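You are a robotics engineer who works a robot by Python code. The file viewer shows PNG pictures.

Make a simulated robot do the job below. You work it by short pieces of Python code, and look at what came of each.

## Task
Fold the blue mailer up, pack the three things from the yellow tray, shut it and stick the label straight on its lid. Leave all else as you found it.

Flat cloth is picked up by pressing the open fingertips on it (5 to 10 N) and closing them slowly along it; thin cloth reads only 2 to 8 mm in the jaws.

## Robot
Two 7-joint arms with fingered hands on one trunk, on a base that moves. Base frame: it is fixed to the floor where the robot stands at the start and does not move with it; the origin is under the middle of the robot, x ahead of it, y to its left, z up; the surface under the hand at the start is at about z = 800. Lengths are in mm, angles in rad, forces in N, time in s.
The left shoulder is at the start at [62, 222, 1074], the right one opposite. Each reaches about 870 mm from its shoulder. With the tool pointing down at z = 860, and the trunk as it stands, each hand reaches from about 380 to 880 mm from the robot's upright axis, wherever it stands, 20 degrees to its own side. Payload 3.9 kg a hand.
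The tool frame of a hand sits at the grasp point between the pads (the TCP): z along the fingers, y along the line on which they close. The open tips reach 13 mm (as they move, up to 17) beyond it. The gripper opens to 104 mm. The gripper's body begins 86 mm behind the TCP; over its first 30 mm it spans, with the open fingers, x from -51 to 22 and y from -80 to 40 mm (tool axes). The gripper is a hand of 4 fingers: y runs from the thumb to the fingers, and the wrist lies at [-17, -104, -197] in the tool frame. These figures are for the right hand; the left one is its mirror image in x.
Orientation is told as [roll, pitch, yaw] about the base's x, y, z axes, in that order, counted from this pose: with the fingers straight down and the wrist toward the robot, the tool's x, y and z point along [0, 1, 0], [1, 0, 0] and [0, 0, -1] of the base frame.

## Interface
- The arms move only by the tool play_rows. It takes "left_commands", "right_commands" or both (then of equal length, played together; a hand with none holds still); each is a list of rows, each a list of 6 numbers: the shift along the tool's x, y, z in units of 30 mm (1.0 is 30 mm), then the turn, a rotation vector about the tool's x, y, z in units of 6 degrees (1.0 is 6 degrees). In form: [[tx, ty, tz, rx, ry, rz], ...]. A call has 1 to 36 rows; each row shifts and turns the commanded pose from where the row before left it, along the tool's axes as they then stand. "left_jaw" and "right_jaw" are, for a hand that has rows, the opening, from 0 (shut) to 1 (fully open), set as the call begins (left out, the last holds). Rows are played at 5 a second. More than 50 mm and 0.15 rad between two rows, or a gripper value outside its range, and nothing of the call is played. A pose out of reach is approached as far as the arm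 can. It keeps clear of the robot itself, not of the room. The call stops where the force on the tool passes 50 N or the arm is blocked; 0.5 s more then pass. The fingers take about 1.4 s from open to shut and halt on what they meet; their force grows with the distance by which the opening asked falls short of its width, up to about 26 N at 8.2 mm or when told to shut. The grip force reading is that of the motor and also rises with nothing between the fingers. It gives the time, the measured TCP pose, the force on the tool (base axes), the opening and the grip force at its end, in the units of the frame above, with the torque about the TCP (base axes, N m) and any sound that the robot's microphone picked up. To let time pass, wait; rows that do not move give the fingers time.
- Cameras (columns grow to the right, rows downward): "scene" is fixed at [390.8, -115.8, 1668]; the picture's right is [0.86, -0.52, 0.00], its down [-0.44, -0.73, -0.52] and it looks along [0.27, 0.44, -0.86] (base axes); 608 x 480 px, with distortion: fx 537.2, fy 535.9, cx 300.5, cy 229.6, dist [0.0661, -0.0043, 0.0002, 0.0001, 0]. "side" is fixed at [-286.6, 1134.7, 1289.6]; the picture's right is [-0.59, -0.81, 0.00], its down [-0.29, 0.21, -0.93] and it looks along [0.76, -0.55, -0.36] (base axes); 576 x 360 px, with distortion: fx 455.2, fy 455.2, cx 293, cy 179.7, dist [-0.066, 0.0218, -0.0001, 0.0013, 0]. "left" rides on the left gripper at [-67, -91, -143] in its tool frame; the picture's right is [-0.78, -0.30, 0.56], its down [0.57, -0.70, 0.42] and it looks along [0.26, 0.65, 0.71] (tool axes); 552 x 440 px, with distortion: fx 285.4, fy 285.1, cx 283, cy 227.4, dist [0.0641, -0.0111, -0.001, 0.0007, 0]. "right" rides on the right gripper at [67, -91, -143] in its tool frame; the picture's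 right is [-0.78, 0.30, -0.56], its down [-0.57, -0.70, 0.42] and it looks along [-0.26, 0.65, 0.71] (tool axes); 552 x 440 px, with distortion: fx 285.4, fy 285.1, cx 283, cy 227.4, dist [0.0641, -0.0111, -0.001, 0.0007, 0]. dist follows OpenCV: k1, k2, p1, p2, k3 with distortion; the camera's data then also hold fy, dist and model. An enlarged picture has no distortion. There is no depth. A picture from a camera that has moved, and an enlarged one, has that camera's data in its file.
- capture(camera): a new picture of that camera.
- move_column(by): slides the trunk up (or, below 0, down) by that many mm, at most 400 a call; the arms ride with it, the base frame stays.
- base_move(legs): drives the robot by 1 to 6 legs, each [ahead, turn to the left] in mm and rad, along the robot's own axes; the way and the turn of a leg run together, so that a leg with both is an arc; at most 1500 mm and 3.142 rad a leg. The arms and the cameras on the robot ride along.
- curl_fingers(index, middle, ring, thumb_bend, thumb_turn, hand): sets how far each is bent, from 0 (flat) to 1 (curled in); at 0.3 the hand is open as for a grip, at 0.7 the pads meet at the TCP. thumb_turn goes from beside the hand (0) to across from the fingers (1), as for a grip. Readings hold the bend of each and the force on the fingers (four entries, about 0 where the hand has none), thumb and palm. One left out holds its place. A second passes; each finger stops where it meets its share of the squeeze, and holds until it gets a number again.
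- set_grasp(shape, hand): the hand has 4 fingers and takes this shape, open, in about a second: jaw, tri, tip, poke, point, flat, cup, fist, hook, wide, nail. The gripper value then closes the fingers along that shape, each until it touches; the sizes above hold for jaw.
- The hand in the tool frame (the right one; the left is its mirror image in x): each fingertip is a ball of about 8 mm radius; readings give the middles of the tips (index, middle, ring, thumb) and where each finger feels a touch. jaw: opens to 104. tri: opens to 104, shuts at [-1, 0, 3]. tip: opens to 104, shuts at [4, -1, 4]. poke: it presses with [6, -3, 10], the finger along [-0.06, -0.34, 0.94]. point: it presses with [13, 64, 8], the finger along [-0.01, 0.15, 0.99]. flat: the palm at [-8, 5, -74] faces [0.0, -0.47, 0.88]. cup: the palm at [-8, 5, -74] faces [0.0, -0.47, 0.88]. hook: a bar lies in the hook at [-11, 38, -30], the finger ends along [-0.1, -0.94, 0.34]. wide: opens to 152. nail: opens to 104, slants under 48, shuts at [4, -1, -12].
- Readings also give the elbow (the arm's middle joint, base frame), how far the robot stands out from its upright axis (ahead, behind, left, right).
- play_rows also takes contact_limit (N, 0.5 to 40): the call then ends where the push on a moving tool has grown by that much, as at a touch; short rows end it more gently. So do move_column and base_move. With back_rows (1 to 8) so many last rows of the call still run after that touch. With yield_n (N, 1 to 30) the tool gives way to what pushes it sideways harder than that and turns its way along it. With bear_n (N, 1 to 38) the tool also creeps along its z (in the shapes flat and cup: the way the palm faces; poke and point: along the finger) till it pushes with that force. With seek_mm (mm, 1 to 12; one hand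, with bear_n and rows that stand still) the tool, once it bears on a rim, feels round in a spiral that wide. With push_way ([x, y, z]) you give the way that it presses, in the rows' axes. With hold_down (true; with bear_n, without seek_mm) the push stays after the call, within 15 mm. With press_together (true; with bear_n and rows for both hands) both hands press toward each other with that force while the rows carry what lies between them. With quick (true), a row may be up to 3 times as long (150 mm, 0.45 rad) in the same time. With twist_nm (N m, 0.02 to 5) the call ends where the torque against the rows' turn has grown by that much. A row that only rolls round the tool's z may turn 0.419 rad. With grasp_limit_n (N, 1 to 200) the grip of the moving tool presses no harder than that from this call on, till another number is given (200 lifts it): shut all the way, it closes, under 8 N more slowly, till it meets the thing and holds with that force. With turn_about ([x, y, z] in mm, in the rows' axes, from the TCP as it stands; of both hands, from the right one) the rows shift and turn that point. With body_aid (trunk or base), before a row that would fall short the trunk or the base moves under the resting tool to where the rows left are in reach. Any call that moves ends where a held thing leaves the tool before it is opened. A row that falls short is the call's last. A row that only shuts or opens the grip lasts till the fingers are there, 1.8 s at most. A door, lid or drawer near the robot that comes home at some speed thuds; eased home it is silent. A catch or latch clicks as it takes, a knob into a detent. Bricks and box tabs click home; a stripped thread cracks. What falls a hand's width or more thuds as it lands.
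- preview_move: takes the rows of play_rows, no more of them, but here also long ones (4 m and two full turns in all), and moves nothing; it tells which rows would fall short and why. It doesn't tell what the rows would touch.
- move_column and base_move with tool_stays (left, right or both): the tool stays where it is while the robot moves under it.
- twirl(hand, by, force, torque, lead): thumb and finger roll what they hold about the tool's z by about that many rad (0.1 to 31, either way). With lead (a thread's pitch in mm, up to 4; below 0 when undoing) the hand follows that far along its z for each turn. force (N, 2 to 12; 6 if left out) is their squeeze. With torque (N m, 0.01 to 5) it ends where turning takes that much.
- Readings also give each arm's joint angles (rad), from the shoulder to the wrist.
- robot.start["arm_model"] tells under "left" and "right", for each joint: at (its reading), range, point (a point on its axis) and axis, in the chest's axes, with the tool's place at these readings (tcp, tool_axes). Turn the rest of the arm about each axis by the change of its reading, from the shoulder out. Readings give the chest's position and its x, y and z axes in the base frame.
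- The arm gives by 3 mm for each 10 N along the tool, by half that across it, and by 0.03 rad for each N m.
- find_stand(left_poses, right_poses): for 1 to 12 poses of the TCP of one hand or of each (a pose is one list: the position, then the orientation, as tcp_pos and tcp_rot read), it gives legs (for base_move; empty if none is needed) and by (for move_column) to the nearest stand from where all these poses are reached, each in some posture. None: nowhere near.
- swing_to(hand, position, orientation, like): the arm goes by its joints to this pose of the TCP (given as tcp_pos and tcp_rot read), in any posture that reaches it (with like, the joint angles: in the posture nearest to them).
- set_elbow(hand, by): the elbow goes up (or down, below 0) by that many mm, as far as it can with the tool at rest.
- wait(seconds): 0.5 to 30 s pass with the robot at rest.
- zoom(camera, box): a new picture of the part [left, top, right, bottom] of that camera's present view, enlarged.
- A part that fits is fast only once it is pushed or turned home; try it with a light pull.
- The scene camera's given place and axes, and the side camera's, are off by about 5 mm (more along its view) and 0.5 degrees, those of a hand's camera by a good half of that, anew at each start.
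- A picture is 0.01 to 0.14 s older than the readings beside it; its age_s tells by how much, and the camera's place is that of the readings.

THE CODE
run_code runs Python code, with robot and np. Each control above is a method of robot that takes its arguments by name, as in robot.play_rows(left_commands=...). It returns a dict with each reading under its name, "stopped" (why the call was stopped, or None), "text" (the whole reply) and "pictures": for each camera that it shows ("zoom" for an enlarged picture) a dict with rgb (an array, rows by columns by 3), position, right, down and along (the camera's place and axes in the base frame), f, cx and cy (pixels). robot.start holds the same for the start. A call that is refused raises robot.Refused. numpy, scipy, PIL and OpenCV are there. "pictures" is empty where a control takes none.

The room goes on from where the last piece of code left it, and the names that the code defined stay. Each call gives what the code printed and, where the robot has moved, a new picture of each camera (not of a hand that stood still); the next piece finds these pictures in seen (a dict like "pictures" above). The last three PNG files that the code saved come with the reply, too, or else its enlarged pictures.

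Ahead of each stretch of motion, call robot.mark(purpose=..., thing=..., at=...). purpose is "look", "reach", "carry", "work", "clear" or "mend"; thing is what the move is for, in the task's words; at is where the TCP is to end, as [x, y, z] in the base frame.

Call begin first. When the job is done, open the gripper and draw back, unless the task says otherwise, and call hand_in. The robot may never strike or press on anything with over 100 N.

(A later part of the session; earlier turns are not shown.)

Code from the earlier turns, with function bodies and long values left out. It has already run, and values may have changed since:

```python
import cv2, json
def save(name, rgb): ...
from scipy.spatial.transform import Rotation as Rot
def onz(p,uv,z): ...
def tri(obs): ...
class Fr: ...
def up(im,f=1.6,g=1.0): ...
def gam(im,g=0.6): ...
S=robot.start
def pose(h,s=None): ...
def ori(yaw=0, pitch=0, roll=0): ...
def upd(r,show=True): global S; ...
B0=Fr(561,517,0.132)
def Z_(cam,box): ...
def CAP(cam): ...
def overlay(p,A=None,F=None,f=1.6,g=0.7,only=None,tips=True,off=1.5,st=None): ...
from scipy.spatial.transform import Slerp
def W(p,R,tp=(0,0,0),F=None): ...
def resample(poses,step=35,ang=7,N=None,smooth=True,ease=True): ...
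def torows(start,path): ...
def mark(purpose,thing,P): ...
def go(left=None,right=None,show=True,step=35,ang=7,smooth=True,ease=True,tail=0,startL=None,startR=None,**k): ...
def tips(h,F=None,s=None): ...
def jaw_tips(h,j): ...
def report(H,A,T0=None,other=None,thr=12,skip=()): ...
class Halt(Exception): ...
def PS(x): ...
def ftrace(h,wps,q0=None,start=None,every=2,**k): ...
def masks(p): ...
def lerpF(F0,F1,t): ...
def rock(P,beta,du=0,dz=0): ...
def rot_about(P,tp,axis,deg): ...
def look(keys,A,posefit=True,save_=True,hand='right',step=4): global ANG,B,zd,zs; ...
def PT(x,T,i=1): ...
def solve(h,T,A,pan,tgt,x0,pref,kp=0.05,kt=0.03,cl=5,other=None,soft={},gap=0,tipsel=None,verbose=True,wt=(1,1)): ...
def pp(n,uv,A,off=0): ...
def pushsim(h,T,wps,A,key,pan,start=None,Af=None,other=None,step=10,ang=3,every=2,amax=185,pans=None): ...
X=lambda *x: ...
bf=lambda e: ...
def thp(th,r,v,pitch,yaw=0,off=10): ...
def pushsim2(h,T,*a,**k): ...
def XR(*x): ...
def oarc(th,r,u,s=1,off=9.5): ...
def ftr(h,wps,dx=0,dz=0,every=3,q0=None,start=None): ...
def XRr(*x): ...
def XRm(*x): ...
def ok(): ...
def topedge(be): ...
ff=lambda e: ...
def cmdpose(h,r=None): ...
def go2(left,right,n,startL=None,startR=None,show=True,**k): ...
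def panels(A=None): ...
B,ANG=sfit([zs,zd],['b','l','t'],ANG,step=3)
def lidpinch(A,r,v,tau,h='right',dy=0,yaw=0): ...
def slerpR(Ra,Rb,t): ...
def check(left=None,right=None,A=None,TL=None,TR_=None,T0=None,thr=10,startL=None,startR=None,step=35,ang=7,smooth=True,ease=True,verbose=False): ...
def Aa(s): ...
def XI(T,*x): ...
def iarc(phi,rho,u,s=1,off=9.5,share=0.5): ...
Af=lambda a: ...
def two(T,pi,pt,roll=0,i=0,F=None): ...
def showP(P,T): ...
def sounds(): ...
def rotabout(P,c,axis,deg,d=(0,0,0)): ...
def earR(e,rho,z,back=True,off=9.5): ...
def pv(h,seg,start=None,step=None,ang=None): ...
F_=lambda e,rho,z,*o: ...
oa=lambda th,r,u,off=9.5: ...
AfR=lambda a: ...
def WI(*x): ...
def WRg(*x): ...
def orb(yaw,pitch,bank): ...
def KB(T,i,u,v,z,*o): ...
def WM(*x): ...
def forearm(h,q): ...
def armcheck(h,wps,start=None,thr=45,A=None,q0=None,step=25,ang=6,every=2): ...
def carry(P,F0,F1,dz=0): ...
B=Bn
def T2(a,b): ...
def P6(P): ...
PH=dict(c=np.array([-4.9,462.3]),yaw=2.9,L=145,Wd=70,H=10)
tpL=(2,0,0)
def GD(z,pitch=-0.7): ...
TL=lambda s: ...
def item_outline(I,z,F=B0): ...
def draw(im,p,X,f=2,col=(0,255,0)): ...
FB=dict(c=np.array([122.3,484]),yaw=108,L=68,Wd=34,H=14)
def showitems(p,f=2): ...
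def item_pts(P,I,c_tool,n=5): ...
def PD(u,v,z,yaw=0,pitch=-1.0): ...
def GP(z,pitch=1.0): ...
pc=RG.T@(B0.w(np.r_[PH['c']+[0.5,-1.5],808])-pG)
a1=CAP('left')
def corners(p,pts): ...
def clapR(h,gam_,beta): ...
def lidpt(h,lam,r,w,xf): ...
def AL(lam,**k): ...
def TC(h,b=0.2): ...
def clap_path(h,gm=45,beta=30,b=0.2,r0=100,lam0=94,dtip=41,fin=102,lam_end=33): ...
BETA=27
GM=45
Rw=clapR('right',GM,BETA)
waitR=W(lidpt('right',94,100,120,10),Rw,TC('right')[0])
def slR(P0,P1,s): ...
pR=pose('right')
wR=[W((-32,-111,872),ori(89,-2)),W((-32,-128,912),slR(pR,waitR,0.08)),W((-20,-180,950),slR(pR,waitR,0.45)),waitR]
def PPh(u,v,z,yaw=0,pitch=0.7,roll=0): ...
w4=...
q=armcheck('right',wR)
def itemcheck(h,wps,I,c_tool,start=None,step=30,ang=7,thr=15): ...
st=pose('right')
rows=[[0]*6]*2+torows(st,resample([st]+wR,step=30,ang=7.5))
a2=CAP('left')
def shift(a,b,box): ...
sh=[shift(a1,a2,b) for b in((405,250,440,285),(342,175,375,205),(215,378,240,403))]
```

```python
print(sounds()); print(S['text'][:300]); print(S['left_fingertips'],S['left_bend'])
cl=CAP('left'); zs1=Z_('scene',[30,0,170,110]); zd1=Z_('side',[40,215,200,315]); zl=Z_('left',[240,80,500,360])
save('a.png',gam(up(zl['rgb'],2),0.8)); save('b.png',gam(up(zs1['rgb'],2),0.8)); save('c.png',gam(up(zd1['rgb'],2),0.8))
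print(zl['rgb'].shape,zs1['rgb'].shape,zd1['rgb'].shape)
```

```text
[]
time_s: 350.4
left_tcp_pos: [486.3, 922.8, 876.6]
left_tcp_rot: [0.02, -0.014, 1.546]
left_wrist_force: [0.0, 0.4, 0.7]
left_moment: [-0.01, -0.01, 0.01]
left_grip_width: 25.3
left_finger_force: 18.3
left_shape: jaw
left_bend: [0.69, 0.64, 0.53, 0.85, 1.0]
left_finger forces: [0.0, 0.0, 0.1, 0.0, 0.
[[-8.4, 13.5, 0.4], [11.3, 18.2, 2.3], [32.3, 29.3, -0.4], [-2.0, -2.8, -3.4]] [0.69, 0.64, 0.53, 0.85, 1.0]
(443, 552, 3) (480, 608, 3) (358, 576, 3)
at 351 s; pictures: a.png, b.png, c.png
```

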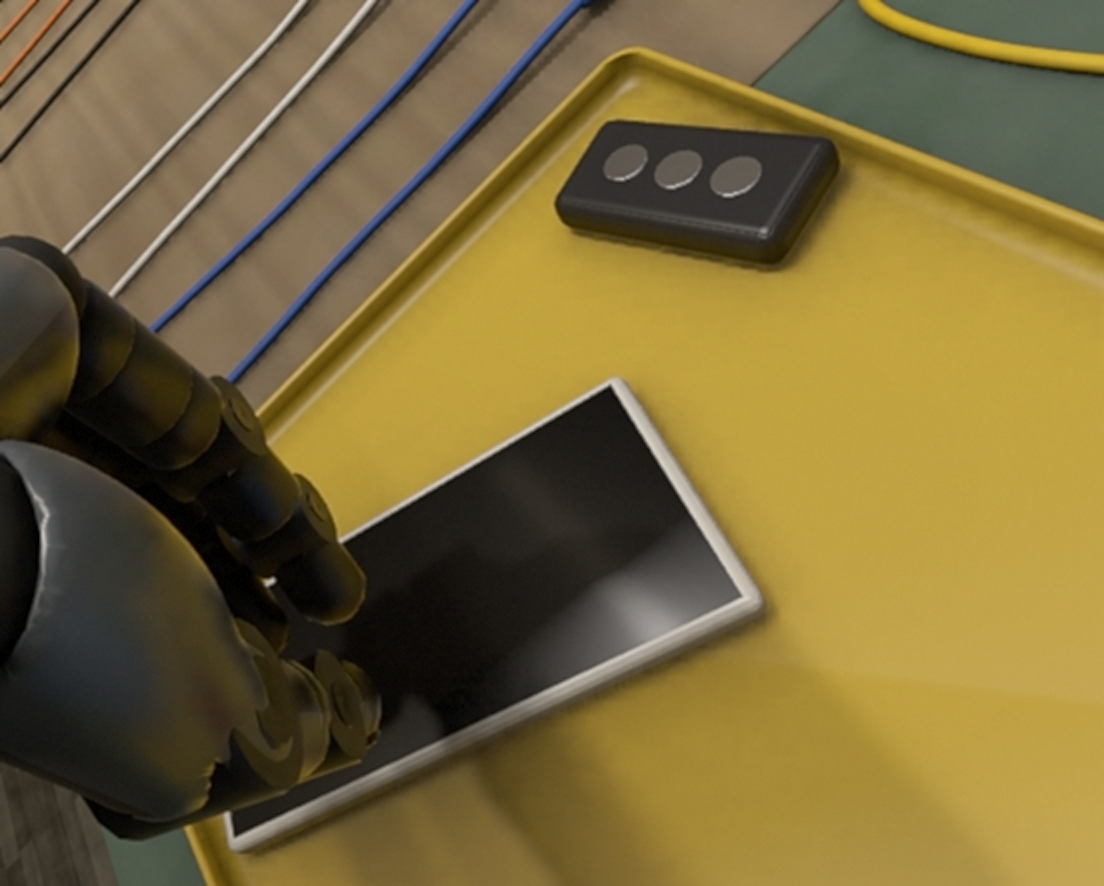

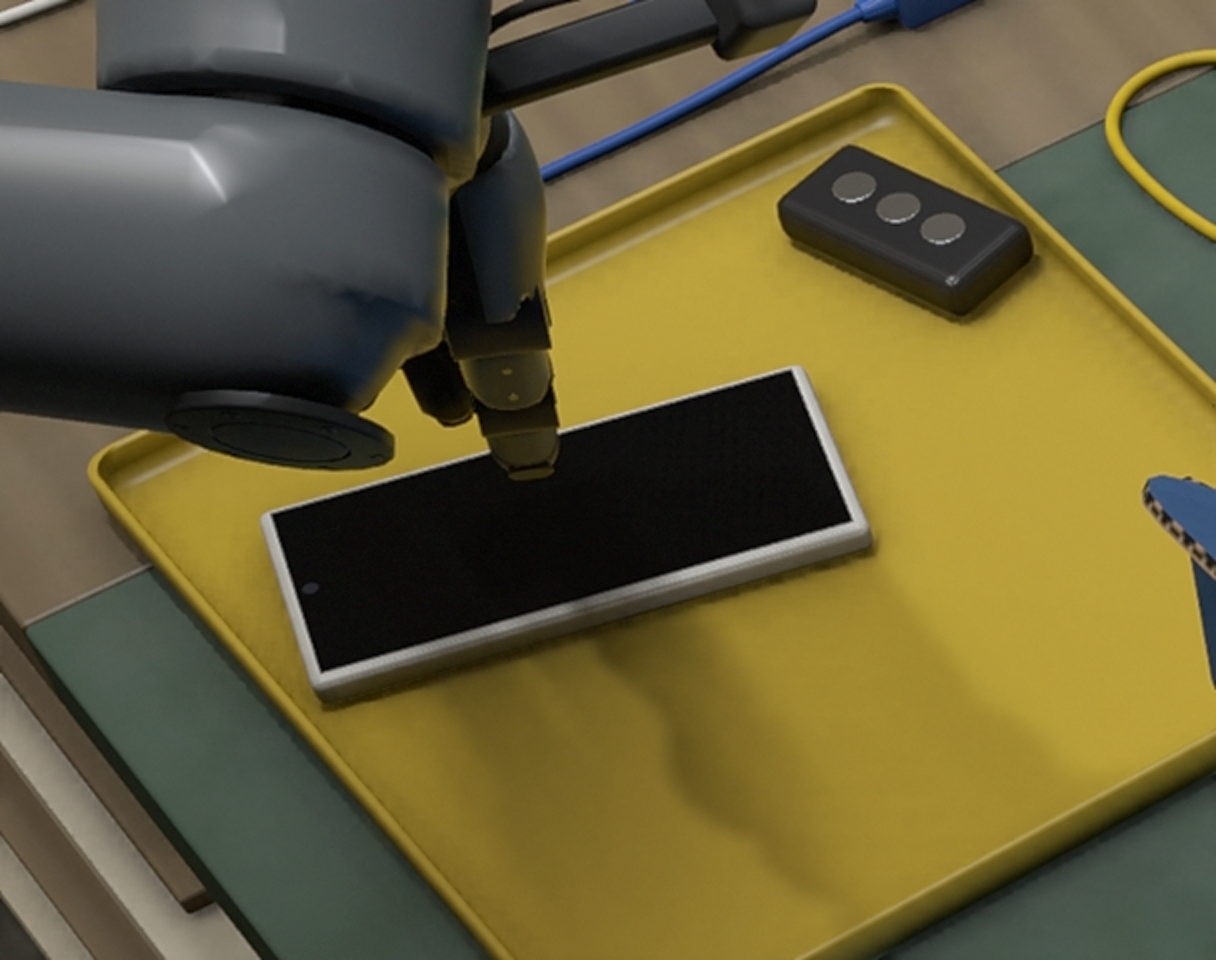

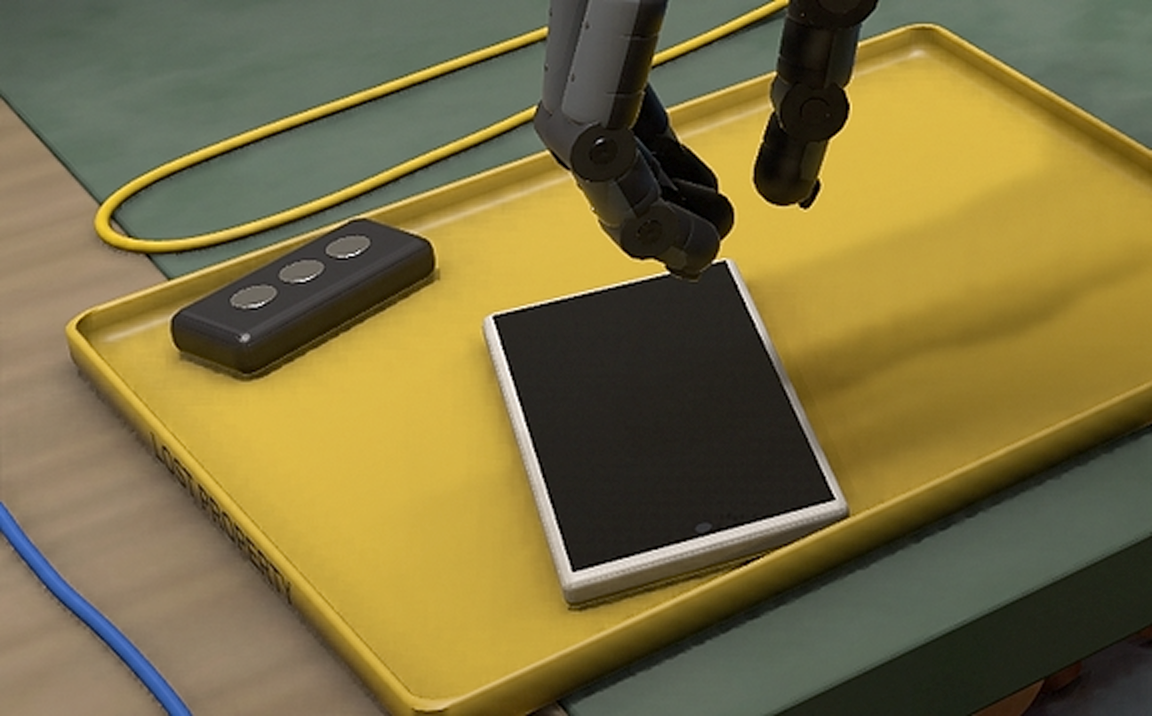

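```python
hf=lambda x,y:((x+.5)/2-.5,(y+.5)/2-.5)
obs={'fl':[(zl,hf(611,386)),(zs1,hf(792,371)),(zd1,hf(493,316))],'fr':[(zl,hf(743,596)),(zs1,hf(852,519)),(zd1,hf(725,262))],'nr':[(zl,hf(233,837)),(zs1,hf(321,671)),(zd1,hf(836,499))],'nl':[(zs1,hf(271,515)),(zd1,hf(571,572))]}
Cn={}
for k,o in obs.items():
    X,res=tri(o); Cn[k]=B0.l(X); print(k,Cn[k].round(1),res, [B0.l(onz(p,uv,813.2))[:2].round(1) for p,uv in o])
c=sum(Cn.values())/4; e=(Cn['fl']+Cn['fr']-Cn['nl']-Cn['nr'])/2; print(c.round(1),np.degrees(np.arctan2(e[1],e[0])),np.linalg.norm(e),np.linalg.norm(Cn['fl']-Cn['fr']))
for k,o in {'b1':[(zl,hf(625,162)),(zs1,hf(854,186)),(zd1,hf(253,296))],'b2':[(zl,hf(678,169)),(zs1,hf(898,206)),(zd1,hf(301,271))],'b3':[(zl,hf(736,176)),(zs1,hf(942,228)),(zd1,hf(347,246))]}.items():
    X,res=tri(o); print(k,B0.l(X).round(1),res,[B0.l(onz(p,uv,818))[:2].round(1) for p,uv in o])
# rim top (centre line)
for nm,p,pts in(('back',zl,[(700,72),(900,146),(1080,215)]),('left',zl,[(560,108),(400,270),(290,387)]),('front',zs1,[(150,558),(300,722),(450,890)]),('backS',zs1,[(950,137),(1100,290),(1200,392)]),('frontD',zd1,[(500,668),(800,540),(1100,415)])):
    print(nm,[B0.l(onz(p,hf(*q),815.5))[:2].round(1) for q in pts])
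```

```text
fl [ 70.3 451.9 812.8] [1.9, 1.5, 0.6] [array([ 72. , 452.4]), array([ 68.4, 450.8]), array([ 68.9, 451.7])]
fr [ 53.  390.5 812.8] [2.0, 1.4, 1.3] [array([ 55. , 390.9]), array([ 51.6, 390.6]), array([ 50.9, 390.1])]
nr [-81.1 428.2 812.9] [1.9, 0.9, 1.5] [array([-79.4, 429.1]), array([-82.1, 428.2]), array([-81.9, 427. ])]
nl [-65.  489.6 813.1] [0.5, 0.5] [array([-65.3, 488.9]), array([-64.3, 489.7])]
[ -5.7 440.  812.9] -15.664321356213646 139.8728833209301 63.766239468228676
b1 [119.  499.2 818.8] [1.9, 1.5, 0.6] [array([121.4, 500.8]), array([117.8, 499.9]), array([119.4, 498.7])]
b2 [123.9 484.  818.8] [1.8, 1.4, 0.7] [array([126.3, 485.3]), array([122.8, 485. ]), array([124.1, 483.6])]
b3 [128.7 468.8 818.8] [1.9, 1.6, 0.5] [array([131.3, 470.1]), array([127.4, 469.4]), array([129.3, 468.4])]
back [array([154.2, 507.8]), array([155.2, 445.2]), array([155.3, 404.2])]
left [array([127.8, 539. ]), array([ 59.1, 538.4]), array([  7.6, 536.1])]
front [array([-97.6, 491.3]), array([-95.2, 412.3]), array([-93.5, 335.9])]
backS [array([150.1, 504.3]), array([148.5, 423.3]), array([147.5, 371.5])]
frontD [array([-92.5, 519.6]), array([-95.1, 443.8]), array([-99.4, 358.5])]
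at 351 s; pictures: none, as the robot has not moved
```

```python
PH['c']=np.array([-4.5,440.3]); PH['yaw']=-15.7
def GP(z,pitch=0.7): return W((*PH['c'],z),ori(PH['yaw']+90,pitch,0),(0,0,0),B0)
mark('mend','phone',GP(815))
upd(robot.set_grasp(shape='tri',hand='left')); print(S['left_fingertips'])
go(left=[GP(850),GP(822)],step=16,left_jaw=0.8); ok()
print(S['left_fingertips'],tips('left',B0))
save('a.png',showitems(CAP('left'))); save('b.png',gam(up(Z_('side',[60,230,180,310])['rgb'],2),0.8))
```

```text
t 351.9 stopped: None
  L box [ 33.1 417.  877. ] rpy [ 1.1 -0.8 78.8] F [-0.2 -0.3  0.2] w 96.7 ff [0.0, 0.0, 0.0, 0.0, 0.1, 0.0]
  R box [  22.7 -167.7  978.8] rpy [ 70.2  18.5 -48.2] F [-0.4 -0.2  0.2] w 37.6 ff [0.0, 0.0, 0.0, 0.0, 0.1, 0.1]
[[-12.4, 56.0, 4.3], [10.2, 56.8, 5.3], [30.2, -7.9, -50.7], [-0.2, -56.4, 2.2]]
t 353.7 stopped: None
  L box [ 44.6 444.9 821.5] rpy [-0.  -0.9 73.4] F [0.7 0.2 1. ] w 84.9 ff [0.0, 0.1, 0.1, 0.0, 0.0, 0.0]
  R box [  22.8 -167.7  978.9] rpy [ 70.2  18.5 -48.2] F [-0.3  0.8  0.2] w 37.6 ff [0.1, 0.0, 0.1, 0.0, 0.0, 0.0]
[[-11.8, 49.0, 3.9], [10.5, 49.0, 4.3], [29.6, -6.8, -53.7], [0.4, -51.0, 2.5]] [[ 21.2 484.9 818.4]
 [ -0.3 490.8 818. ]
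 [-33.7 441.2 875.1]
 [-16.9 391.7 818.2]]
at 354 s; pictures: scene, left, side, a.png, b.png
```

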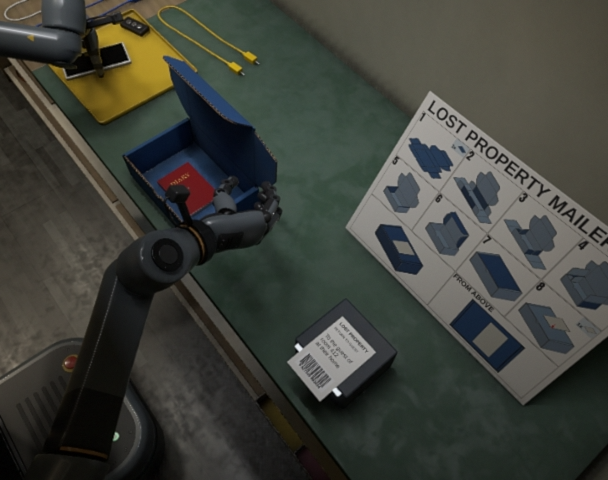

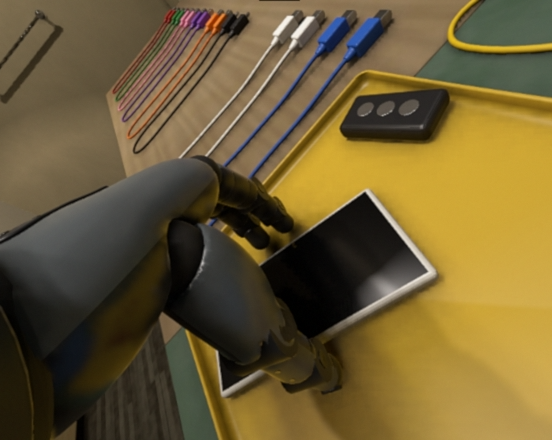

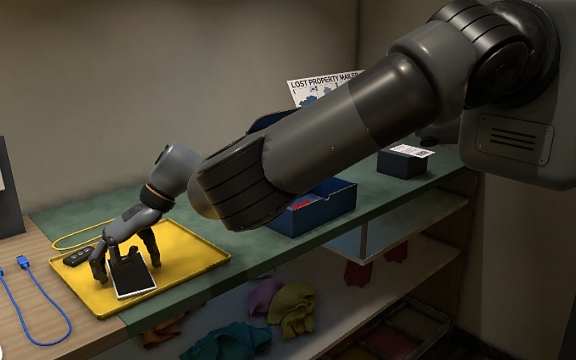

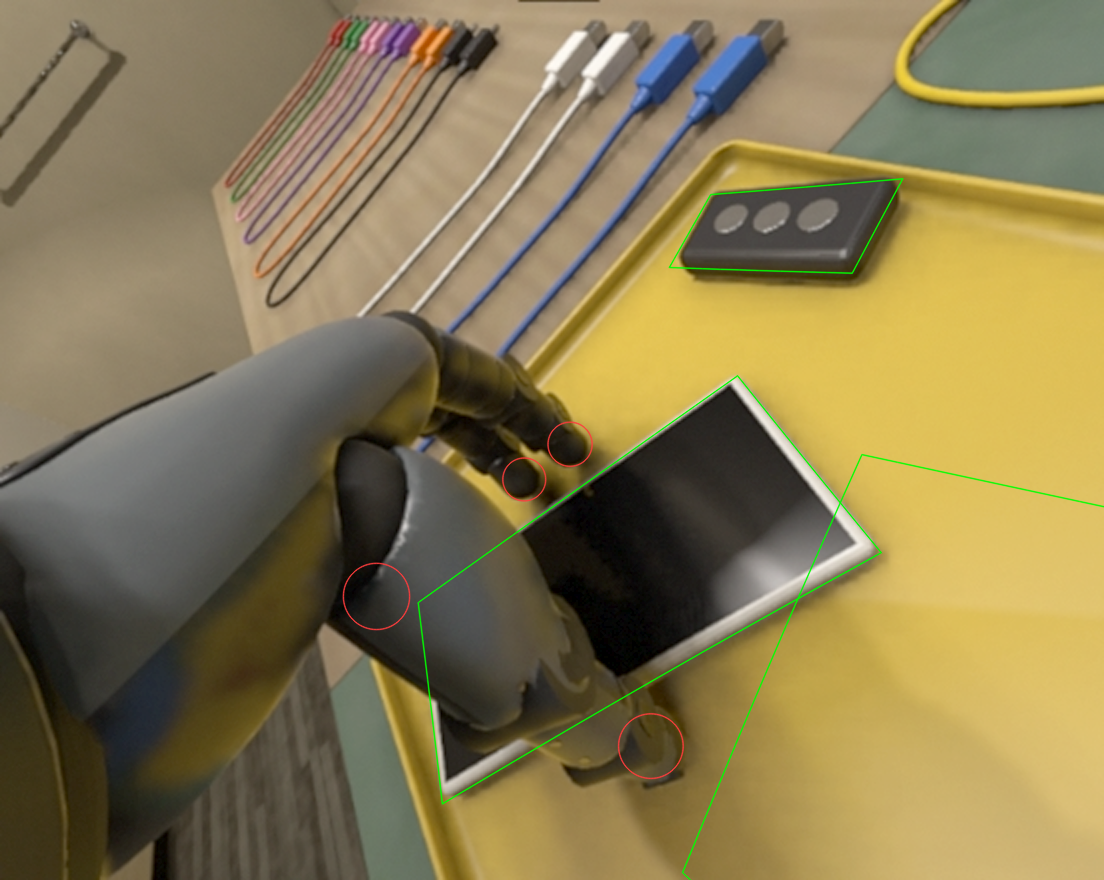

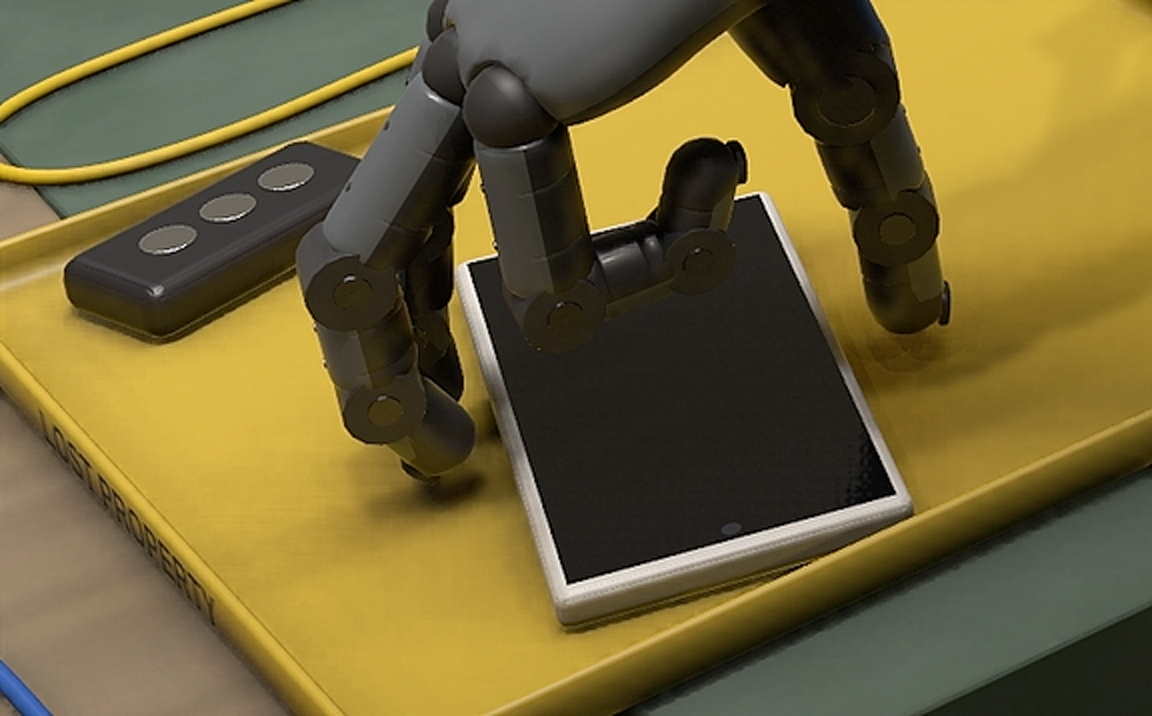

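```python
go(left=[GP(815.5)],step=4,ease=False); 
upd(robot.play_rows(left_commands=[[0]*6]*2,bear_n=7)); print(tips('left',B0),S['left_touch'])
upd(robot.play_rows(left_commands=[[0]*6]*8,left_jaw=0.0,grasp_limit_n=13,bear_n=7))
def normals(h):
    p,R=pose(h)
    for t,c in zip(S[h+'_touch'],S[h+'_fingertips']):
        if t is not None: d=R@(np.array(t)-c); print('   touch z %.1f tip z %.1f slope %.0f deg'%((p+R@t)[2],(p+R@c)[2],np.degrees(np.arctan2(-d[2],np.hypot(*d[:2])))),t)
normals('left')
pG,RG=pose('left')
if S['left_finger forces'][4]>8 and S['left_grip_width']>64:
    go(left=[(pG+[0,0,16],RG)],step=6,ease=False,tail=2); normals('left'); print(S.get('left_mean force'))
a1=CAP('left'); save('a.png',overlay(a1,f=2)); save('b.png',gam(up(Z_('side',[70,230,180,305])['rgb'],2),0.8))
```

```text
t 354.6 stopped: None
  L box [ 41.5 443.7 816.2] rpy [ 0.2 -0.6 72.8] F [0.4 0.4 0.3] w 84.9 ff [0.1, 0.1, 0.0, 0.0, 0.2, 0.0]
  R box [  22.6 -167.7  978.9] rpy [ 70.2  18.5 -48.2] F [0.3 0.1 0.1] w 37.6 ff [0.0, 0.1, 0.0, 0.0, 0.0, 0.0]
t 355.5 stopped: None
  L box [ 41.9 443.9 815.2] rpy [ 0.1 -0.9 72.8] F [-0.4 -1.2  6.1] w 80.6 ff [0.0, 5.1, 0.0, 0.0, 1.4, 0.0]
  R box [  22.7 -168.1  980.5] rpy [ 70.2  18.5 -48.2] F [-0.2 -0.8  0. ] w 37.6 ff [0.1, 0.0, 0.0, 0.1, 0.0, 0.0]
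[[ 19.  483.7 812.1]
 [ -3.5 489.6 812.8]
 [-36.3 440.5 868.8]
 [-20.1 390.4 813.4]] [None, [11.4, 50.4, 12.0], None, [-3.3, -57.1, 11.1]]
t 357.6 stopped: None
  L box [ 42.  443.4 816.8] rpy [ 0.  -0.4 72.8] F [ 0.5 -1.6  6.2] w 64.1 ff [4.9, 8.0, 0.0, 0.0, 16.9, 0.1]
  R box [  22.8 -168.4  980.6] rpy [ 70.2  18.5 -48.2] F [-0.8 -0.2 -0.2] w 37.6 ff [0.0, 0.1, 0.0, 0.1, 0.0, 0.0]
   touch z 813.5 tip z 813.0 slope -5 deg [-11.0, 36.4, 3.6]
   touch z 811.5 tip z 813.9 slope 31 deg [10.9, 36.7, 5.6]
   touch z 810.2 tip z 813.8 slope 54 deg [-0.8, -38.9, 6.3]
t 358.8 stopped: None
  L box [ 40.6 443.4 828.3] rpy [ 0.1 -0.3 72.8] F [ 0.3 -0.4 -0.9] w 64.7 ff [5.7, 7.3, 0.0, 0.0, 12.5, 0.0]
  R box [  23.8 -166.4  980.2] rpy [ 70.1  18.5 -48.2] F [-0.4 -0.   0.3] w 37.6 ff [0.1, 0.1, 0.1, 0.0, 0.0, 0.0]
   touch z 824.6 tip z 824.3 slope -3 deg [-10.8, 36.6, 3.9]
   touch z 824.0 tip z 824.1 slope 0 deg [11.3, 37.5, 4.5]
   touch z 824.4 tip z 825.3 slope 7 deg [1.3, -33.5, 3.7]
[-0.21, -0.16, -2.22]
at 359 s; pictures: scene, left, side, a.png, b.png
```

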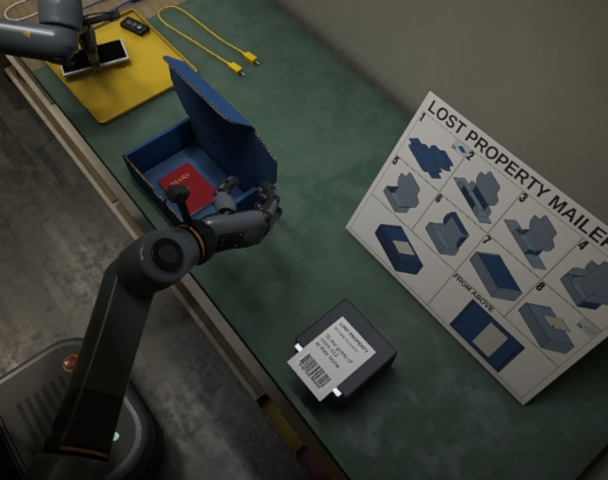

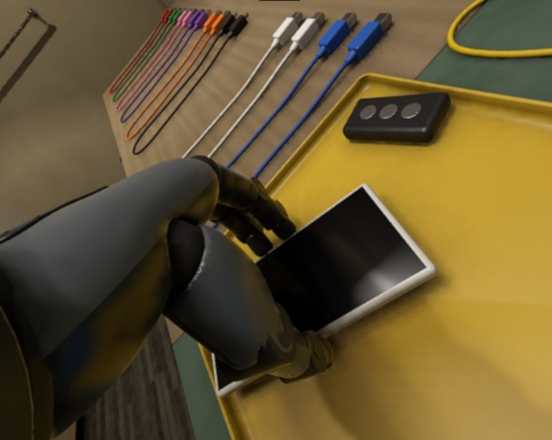

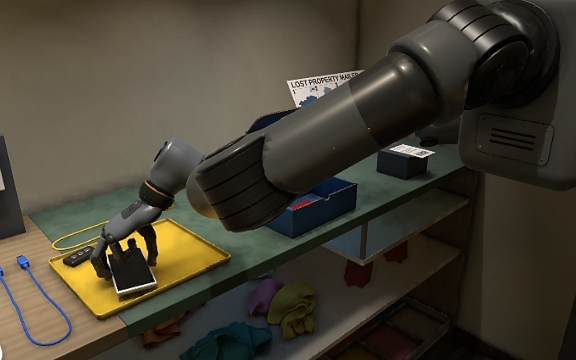

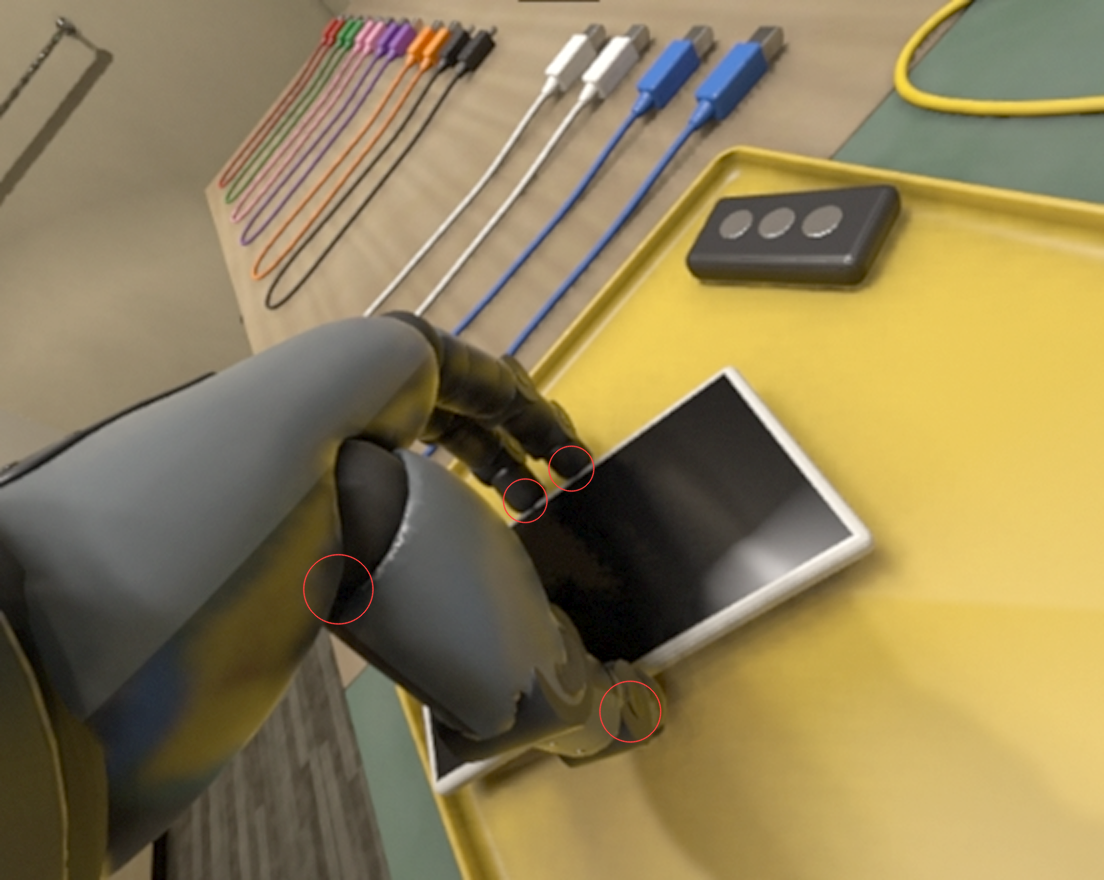

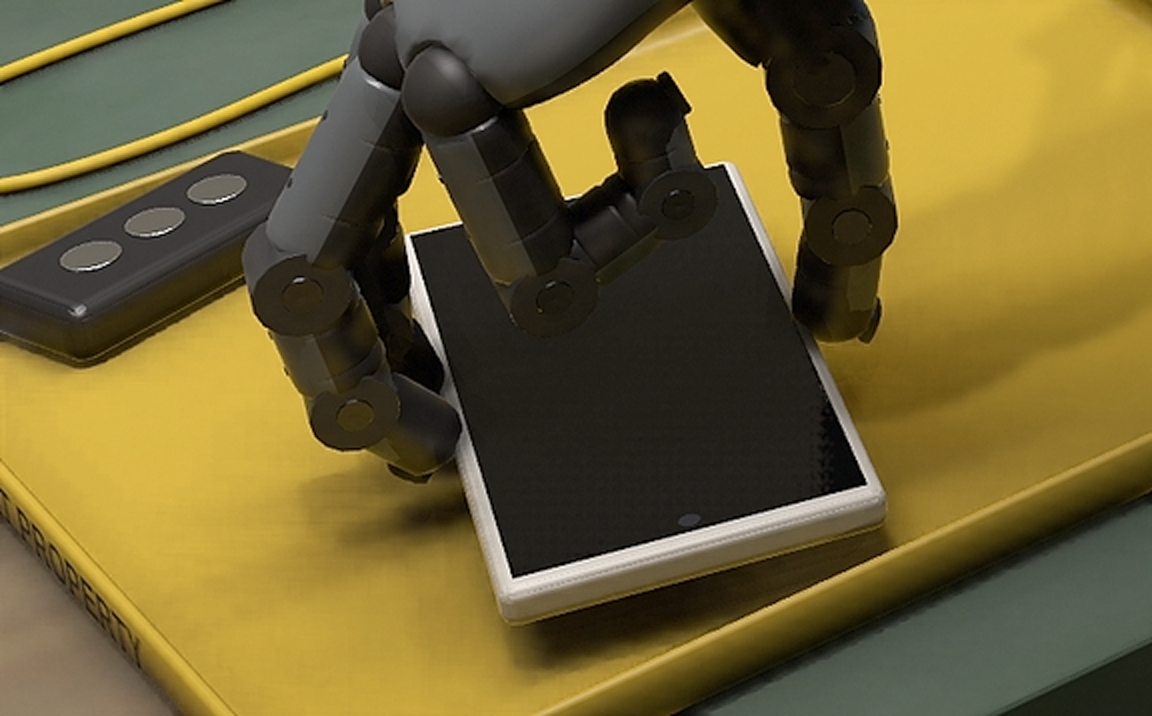

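```python
tp0=(0,0,0)
def PPh(u,v,z,yaw=0,pitch=0.4,roll=0): return W((u,v,z),ori(yaw,pitch,roll),tp0)
pc=np.array([0.,0.5,9.]); 
mark('carry','phone',PPh(-4,8,829))
legA=[W((-12,400,838),ori(63,0.4),tp0,B0),W((-28,335,852),ori(46,0.4),tp0,B0)]
legB=[W((-50,255,893),ori(28,0.4),tp0,B0),PPh(-18,125,906,6),PPh(-12,25,903,0),PPh(-6,9,872),PPh(-4,8,850),PPh(-4,8,836)]
check(left=legA+legB,thr=12,step=28,ang=6); itemcheck('left',legA+legB,PH,pc,thr=15)
go(left=legA,step=24,ang=6); ok(); normals('left')
a2=CAP('left'); sh=[shift(a1,a2,b) for b in((412,255,440,285),(350,178,378,205))]; print(np.round(sh,2))
save('a.png',np.hstack([up(a1['rgb'][150:420,200:470],3),up(a2['rgb'][150:420,200:470],3)]))
```

```text
0 L: tray[midT -3 idxT -3 thT -2 mid3 1] | R: 
1 L: tray[midT 2 idxT 2 thT 3 mid3 6] | R: 
2 L: tray[midT 7 idxT 7 thT 7 mid3 11] | R: 
3 L: tray[midT 11 idxT 11 thT 12] | R: 
19 L: f[th2 11] l[mid1 11 mid2 11] | R: 
20 L: f[th2 11] b[mid1 10 mid2 11] l[mid1 10 mid2 11] | R: 
21 rows
0 item: tray[item -5]
1 item: tray[item 1]
2 item: tray[item 7]
3 item: tray[item 12]
t 360.4 stopped: None
  L box [ 17.7 338.9 850.4] rpy [ 0.1 -0.7 45.2] F [ 0.6 -0.6 -0.9] w 64.7 ff [5.4, 7.2, 0.1, 0.1, 12.4, 0.0]
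  R box [  23.8 -166.6  980.1] rpy [ 70.2  18.5 -48.2] F [-0.3 -0.  -0.3] w 37.6 ff [0.0, 0.0, 0.0, 0.0, 0.0, 0.1]
   touch z 846.3 tip z 846.7 slope 6 deg [-11.3, 36.7, 4.6]
   touch z 846.9 tip z 846.5 slope -4 deg [11.0, 36.7, 4.0]
   touch z 845.5 tip z 847.1 slope 14 deg [1.5, -33.8, 4.5]
[[-0.    0.09]
 [-0.   -0.1 ]]
at 360 s; pictures: scene, left, side, a.png
```

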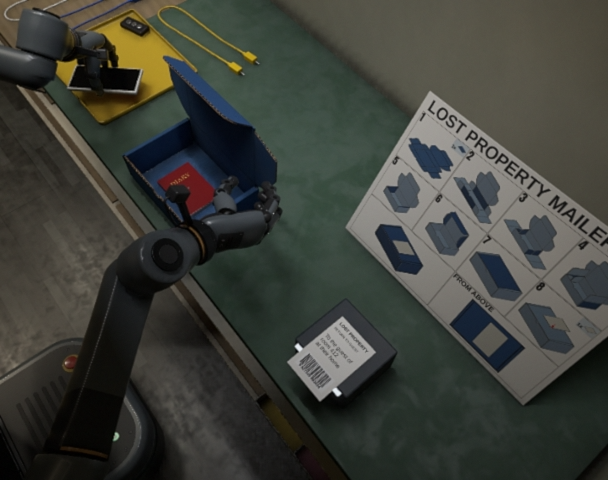

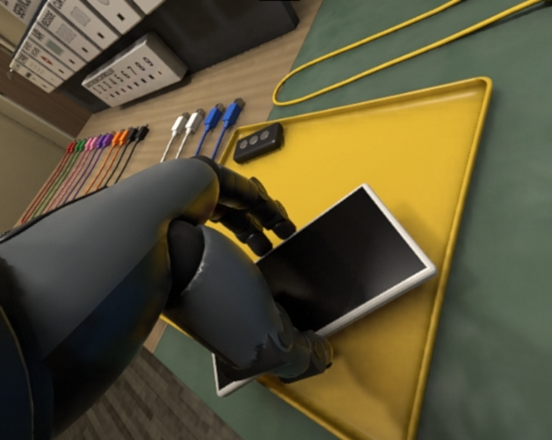

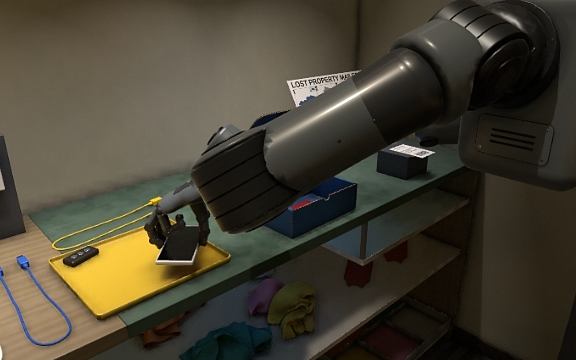

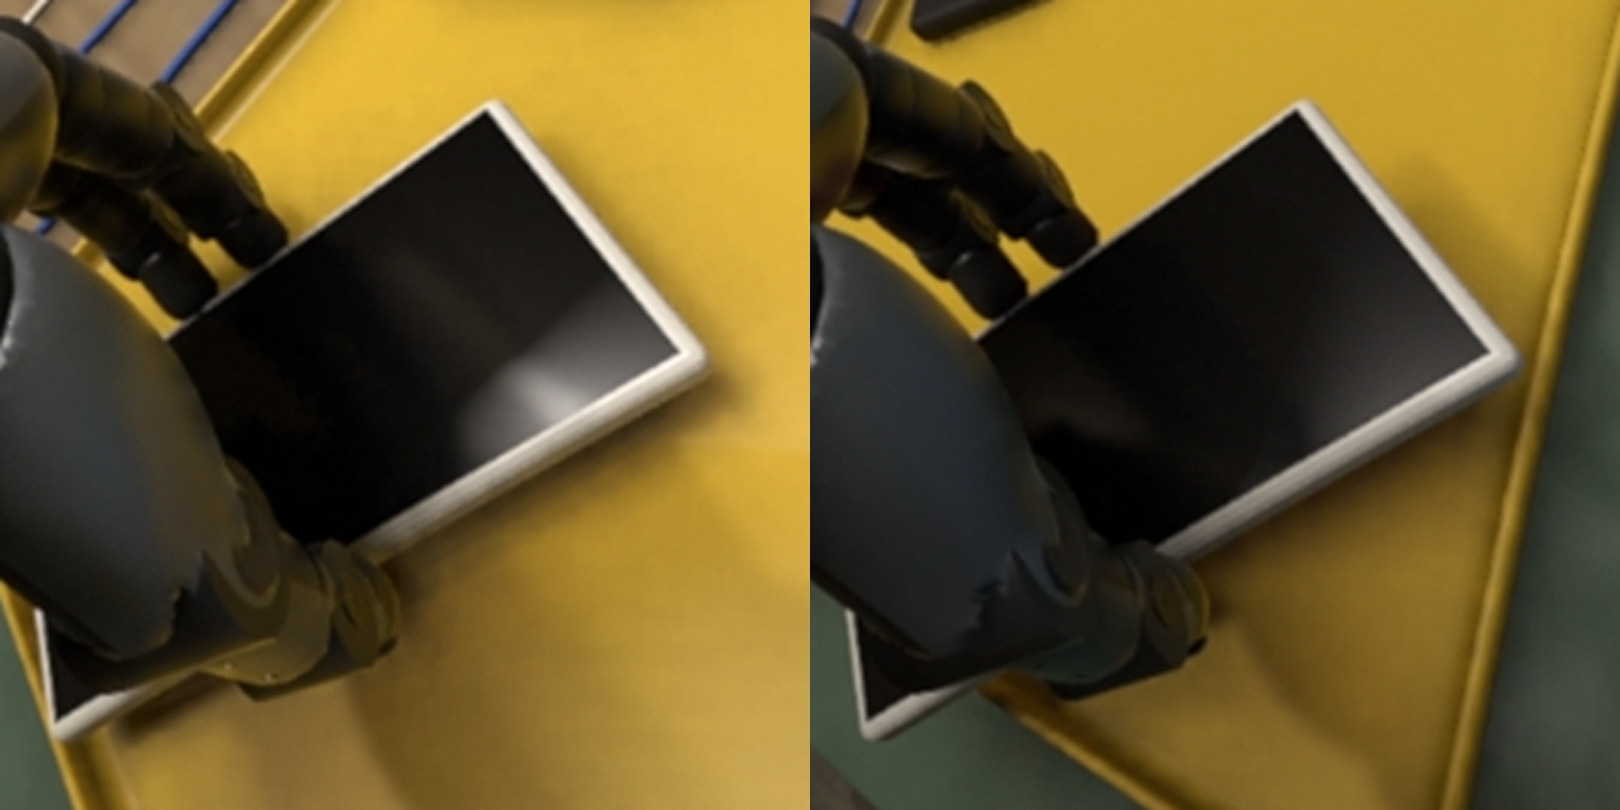

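```python
legB=[W((-45,265,890),ori(29,0.4),tp0,B0),PPh(-18,130,906,7),PPh(-12,25,903,0),PPh(-6,9,872),PPh(-4,8,850),PPh(-4,8,834)]
go(left=legB,step=24,ang=6); ok(); normals('left')
go(left=[PPh(-4,8,825)],step=3,ease=False,contact_limit=2.0); normals('left')
save('a.png',overlay(CAP('left'),f=2)); save('b.png',overlay(Z_('scene',[60,45,380,330]),f=2))
```

```text
t 364.6 stopped: None
  L box [ -5.    8.4 835.8] rpy [ 0.  -0.4 -0.6] F [-0.1 -0.2 -1.6] w 65.9 ff [5.5, 6.1, 0.0, 0.1, 10.8, 0.0]
  R box [  23.8 -166.7  980.1] rpy [ 70.2  18.5 -48.2] F [ 0.9  0.6 -0.5] w 37.6 ff [0.0, 0.0, 0.1, 0.0, 0.0, 0.1]
   touch z 831.6 tip z 831.9 slope 4 deg [-11.3, 36.1, 4.5]
   touch z 831.9 tip z 831.6 slope -2 deg [11.2, 36.1, 4.2]
   touch z 830.9 tip z 832.7 slope 18 deg [1.2, -34.7, 4.7]
t 366.1 stopped: stopped in row 4 (left hand): the force on the tool changed by as much as was asked; the commanded pose now lies on the row's line, as far along as the tool got
  L box [ -3.5   9.  829.5] rpy [ 0.  -0.4  0. ] F [ 0.1  0.3 -1.4] w 65.5 ff [5.7, 6.2, 0.0, 0.0, 11.8, 0.0]
  R box [  23.6 -166.8  980.1] rpy [ 70.2  18.5 -48.2] F [-0.1  0.4 -1.5] w 37.6 ff [0.0, 0.1, 0.0, 0.0, 0.0, 0.0]
   touch z 824.5 tip z 825.6 slope 12 deg [-10.3, 36.1, 5.3]
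   touch z 824.5 tip z 825.3 slope 9 deg [11.4, 36.8, 5.3]
   touch z 824.4 tip z 826.4 slope 22 deg [0.7, -35.4, 4.9]
at 366 s; pictures: scene, left, side, a.png, b.png
```

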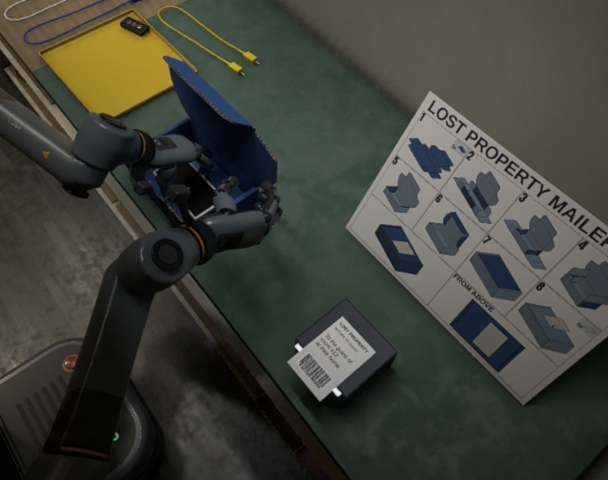

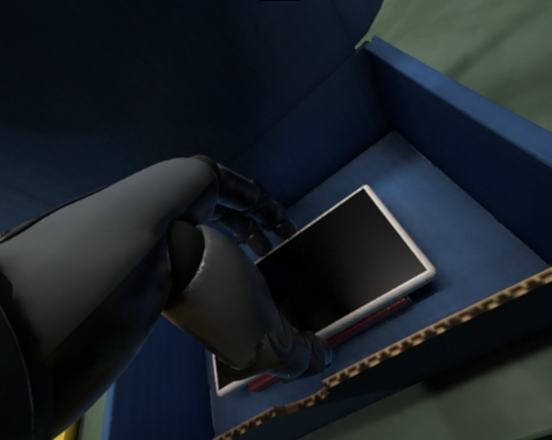

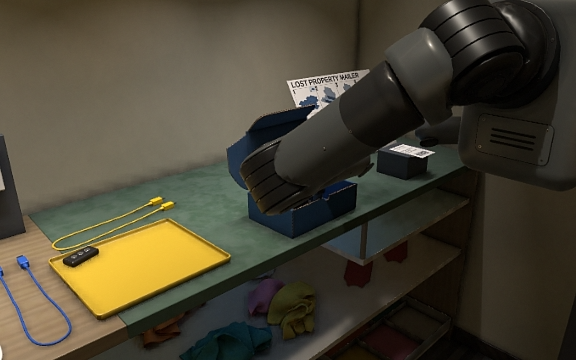

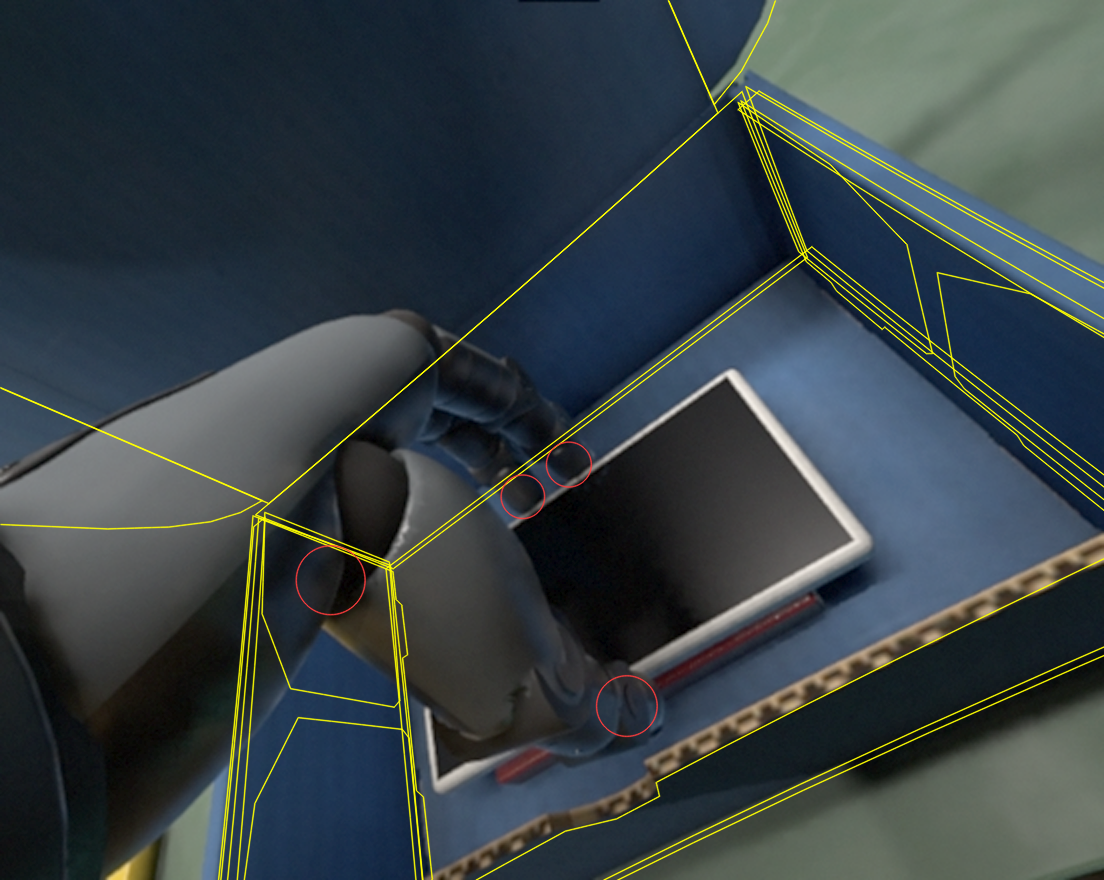

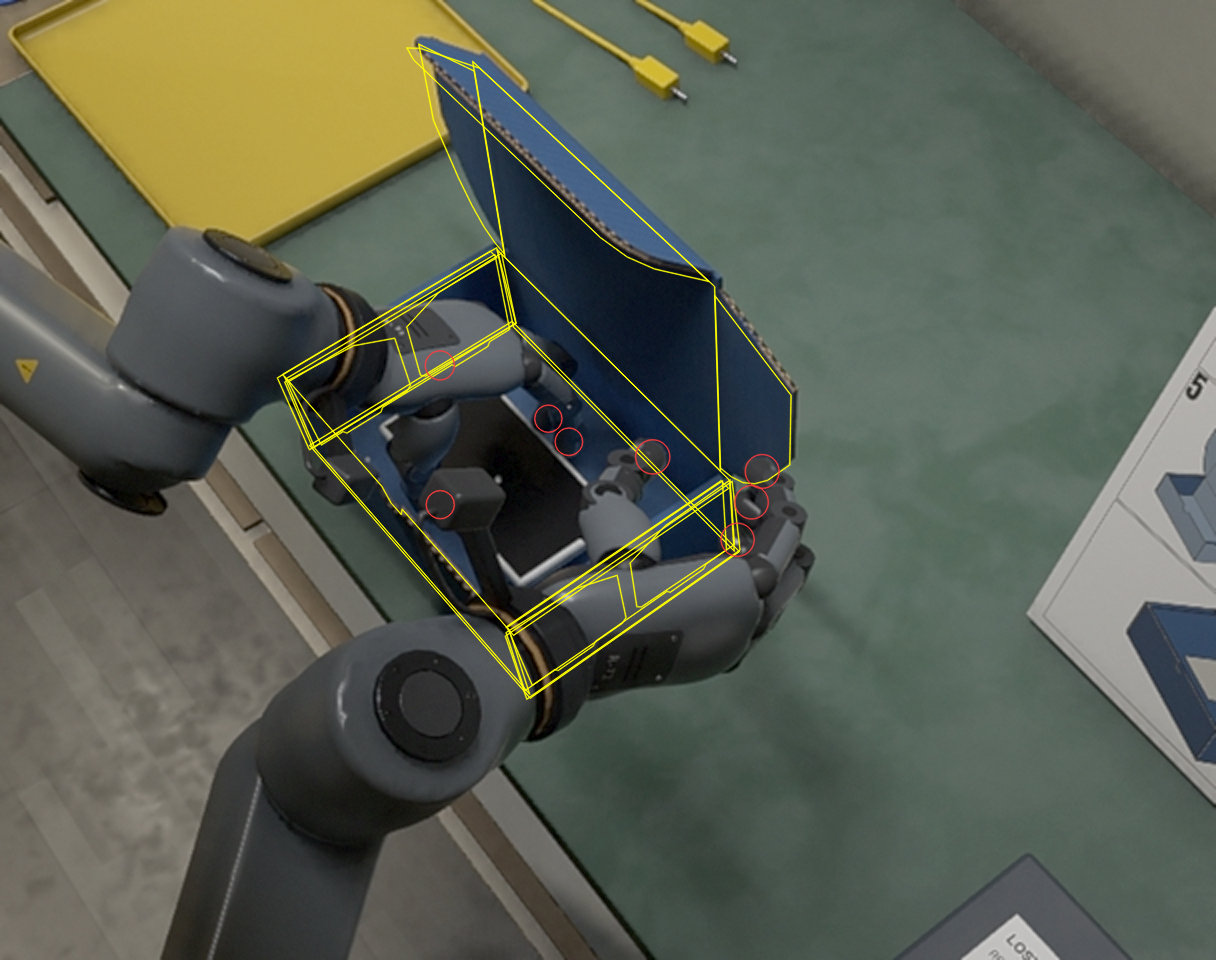

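```python
FB['c']=np.array([126.,485.]); FB['yaw']=107.7; FB['L']=66
ea=np.array([np.cos(np.radians(17.7)),np.sin(np.radians(17.7))]); eb=np.array([-ea[1],ea[0]])
JF=0.5; ft=np.array([0,8+51.5*JF,4.2])
def GF(back,z,pitch,along=4): return W((*(FB['c']+ea*(17+back)+eb*along),z),ori(17.7,pitch,0),ft,B0)
p,R=pose('left')
w5=[(p+[0,0,30],R),PPh(-8,16,888,1),PPh(-14,85,908,4),W((-20,240,905),ori(10,3),tp0,B0),W((60,420,872),ori(16,6),tp0,B0)]
w6=[GF(3,842,6),GF(4,822,6),GF(-17,822,6),GF(-10,820,4),GF(-9,812,1)]
pv('left',w5+w6,step=35,ang=7); ftr('left',w5+w6,every=2)
Ttri=jaw_tips('left',0.78); Ttri[2]=[30,-7,-53]
check(left=w5,TL=Ttri,thr=12)
```

```text
19 every row is in reach
dx 0 dz 0 maxerr 0 max joint step 0.19
  q4  1.8  2.0  2.1  2.1  2.1  2.0  1.9  1.7  1.5  1.2  1.1
  q5  0.2  0.3  0.3  0.3  0.4  0.4  0.5  0.5  0.6  0.7  0.7
  q6 -1.4 -1.5 -1.4 -1.3 -1.2 -1.1 -1.0 -0.9 -0.8 -0.7 -0.6
  q7  1.4  1.4  1.4  1.3  1.3  1.3  1.2  1.2  1.1  0.9  0.9
0 L: f[th2 7 th3 8 thT 11] b[mid2 9] l[mid1 8 mid2 8] | R: 
1 L: f[thT 10] | R: 
6 L: dL[idx2 11] | R: 
16 rows
at 366 s; pictures: scene, side
```

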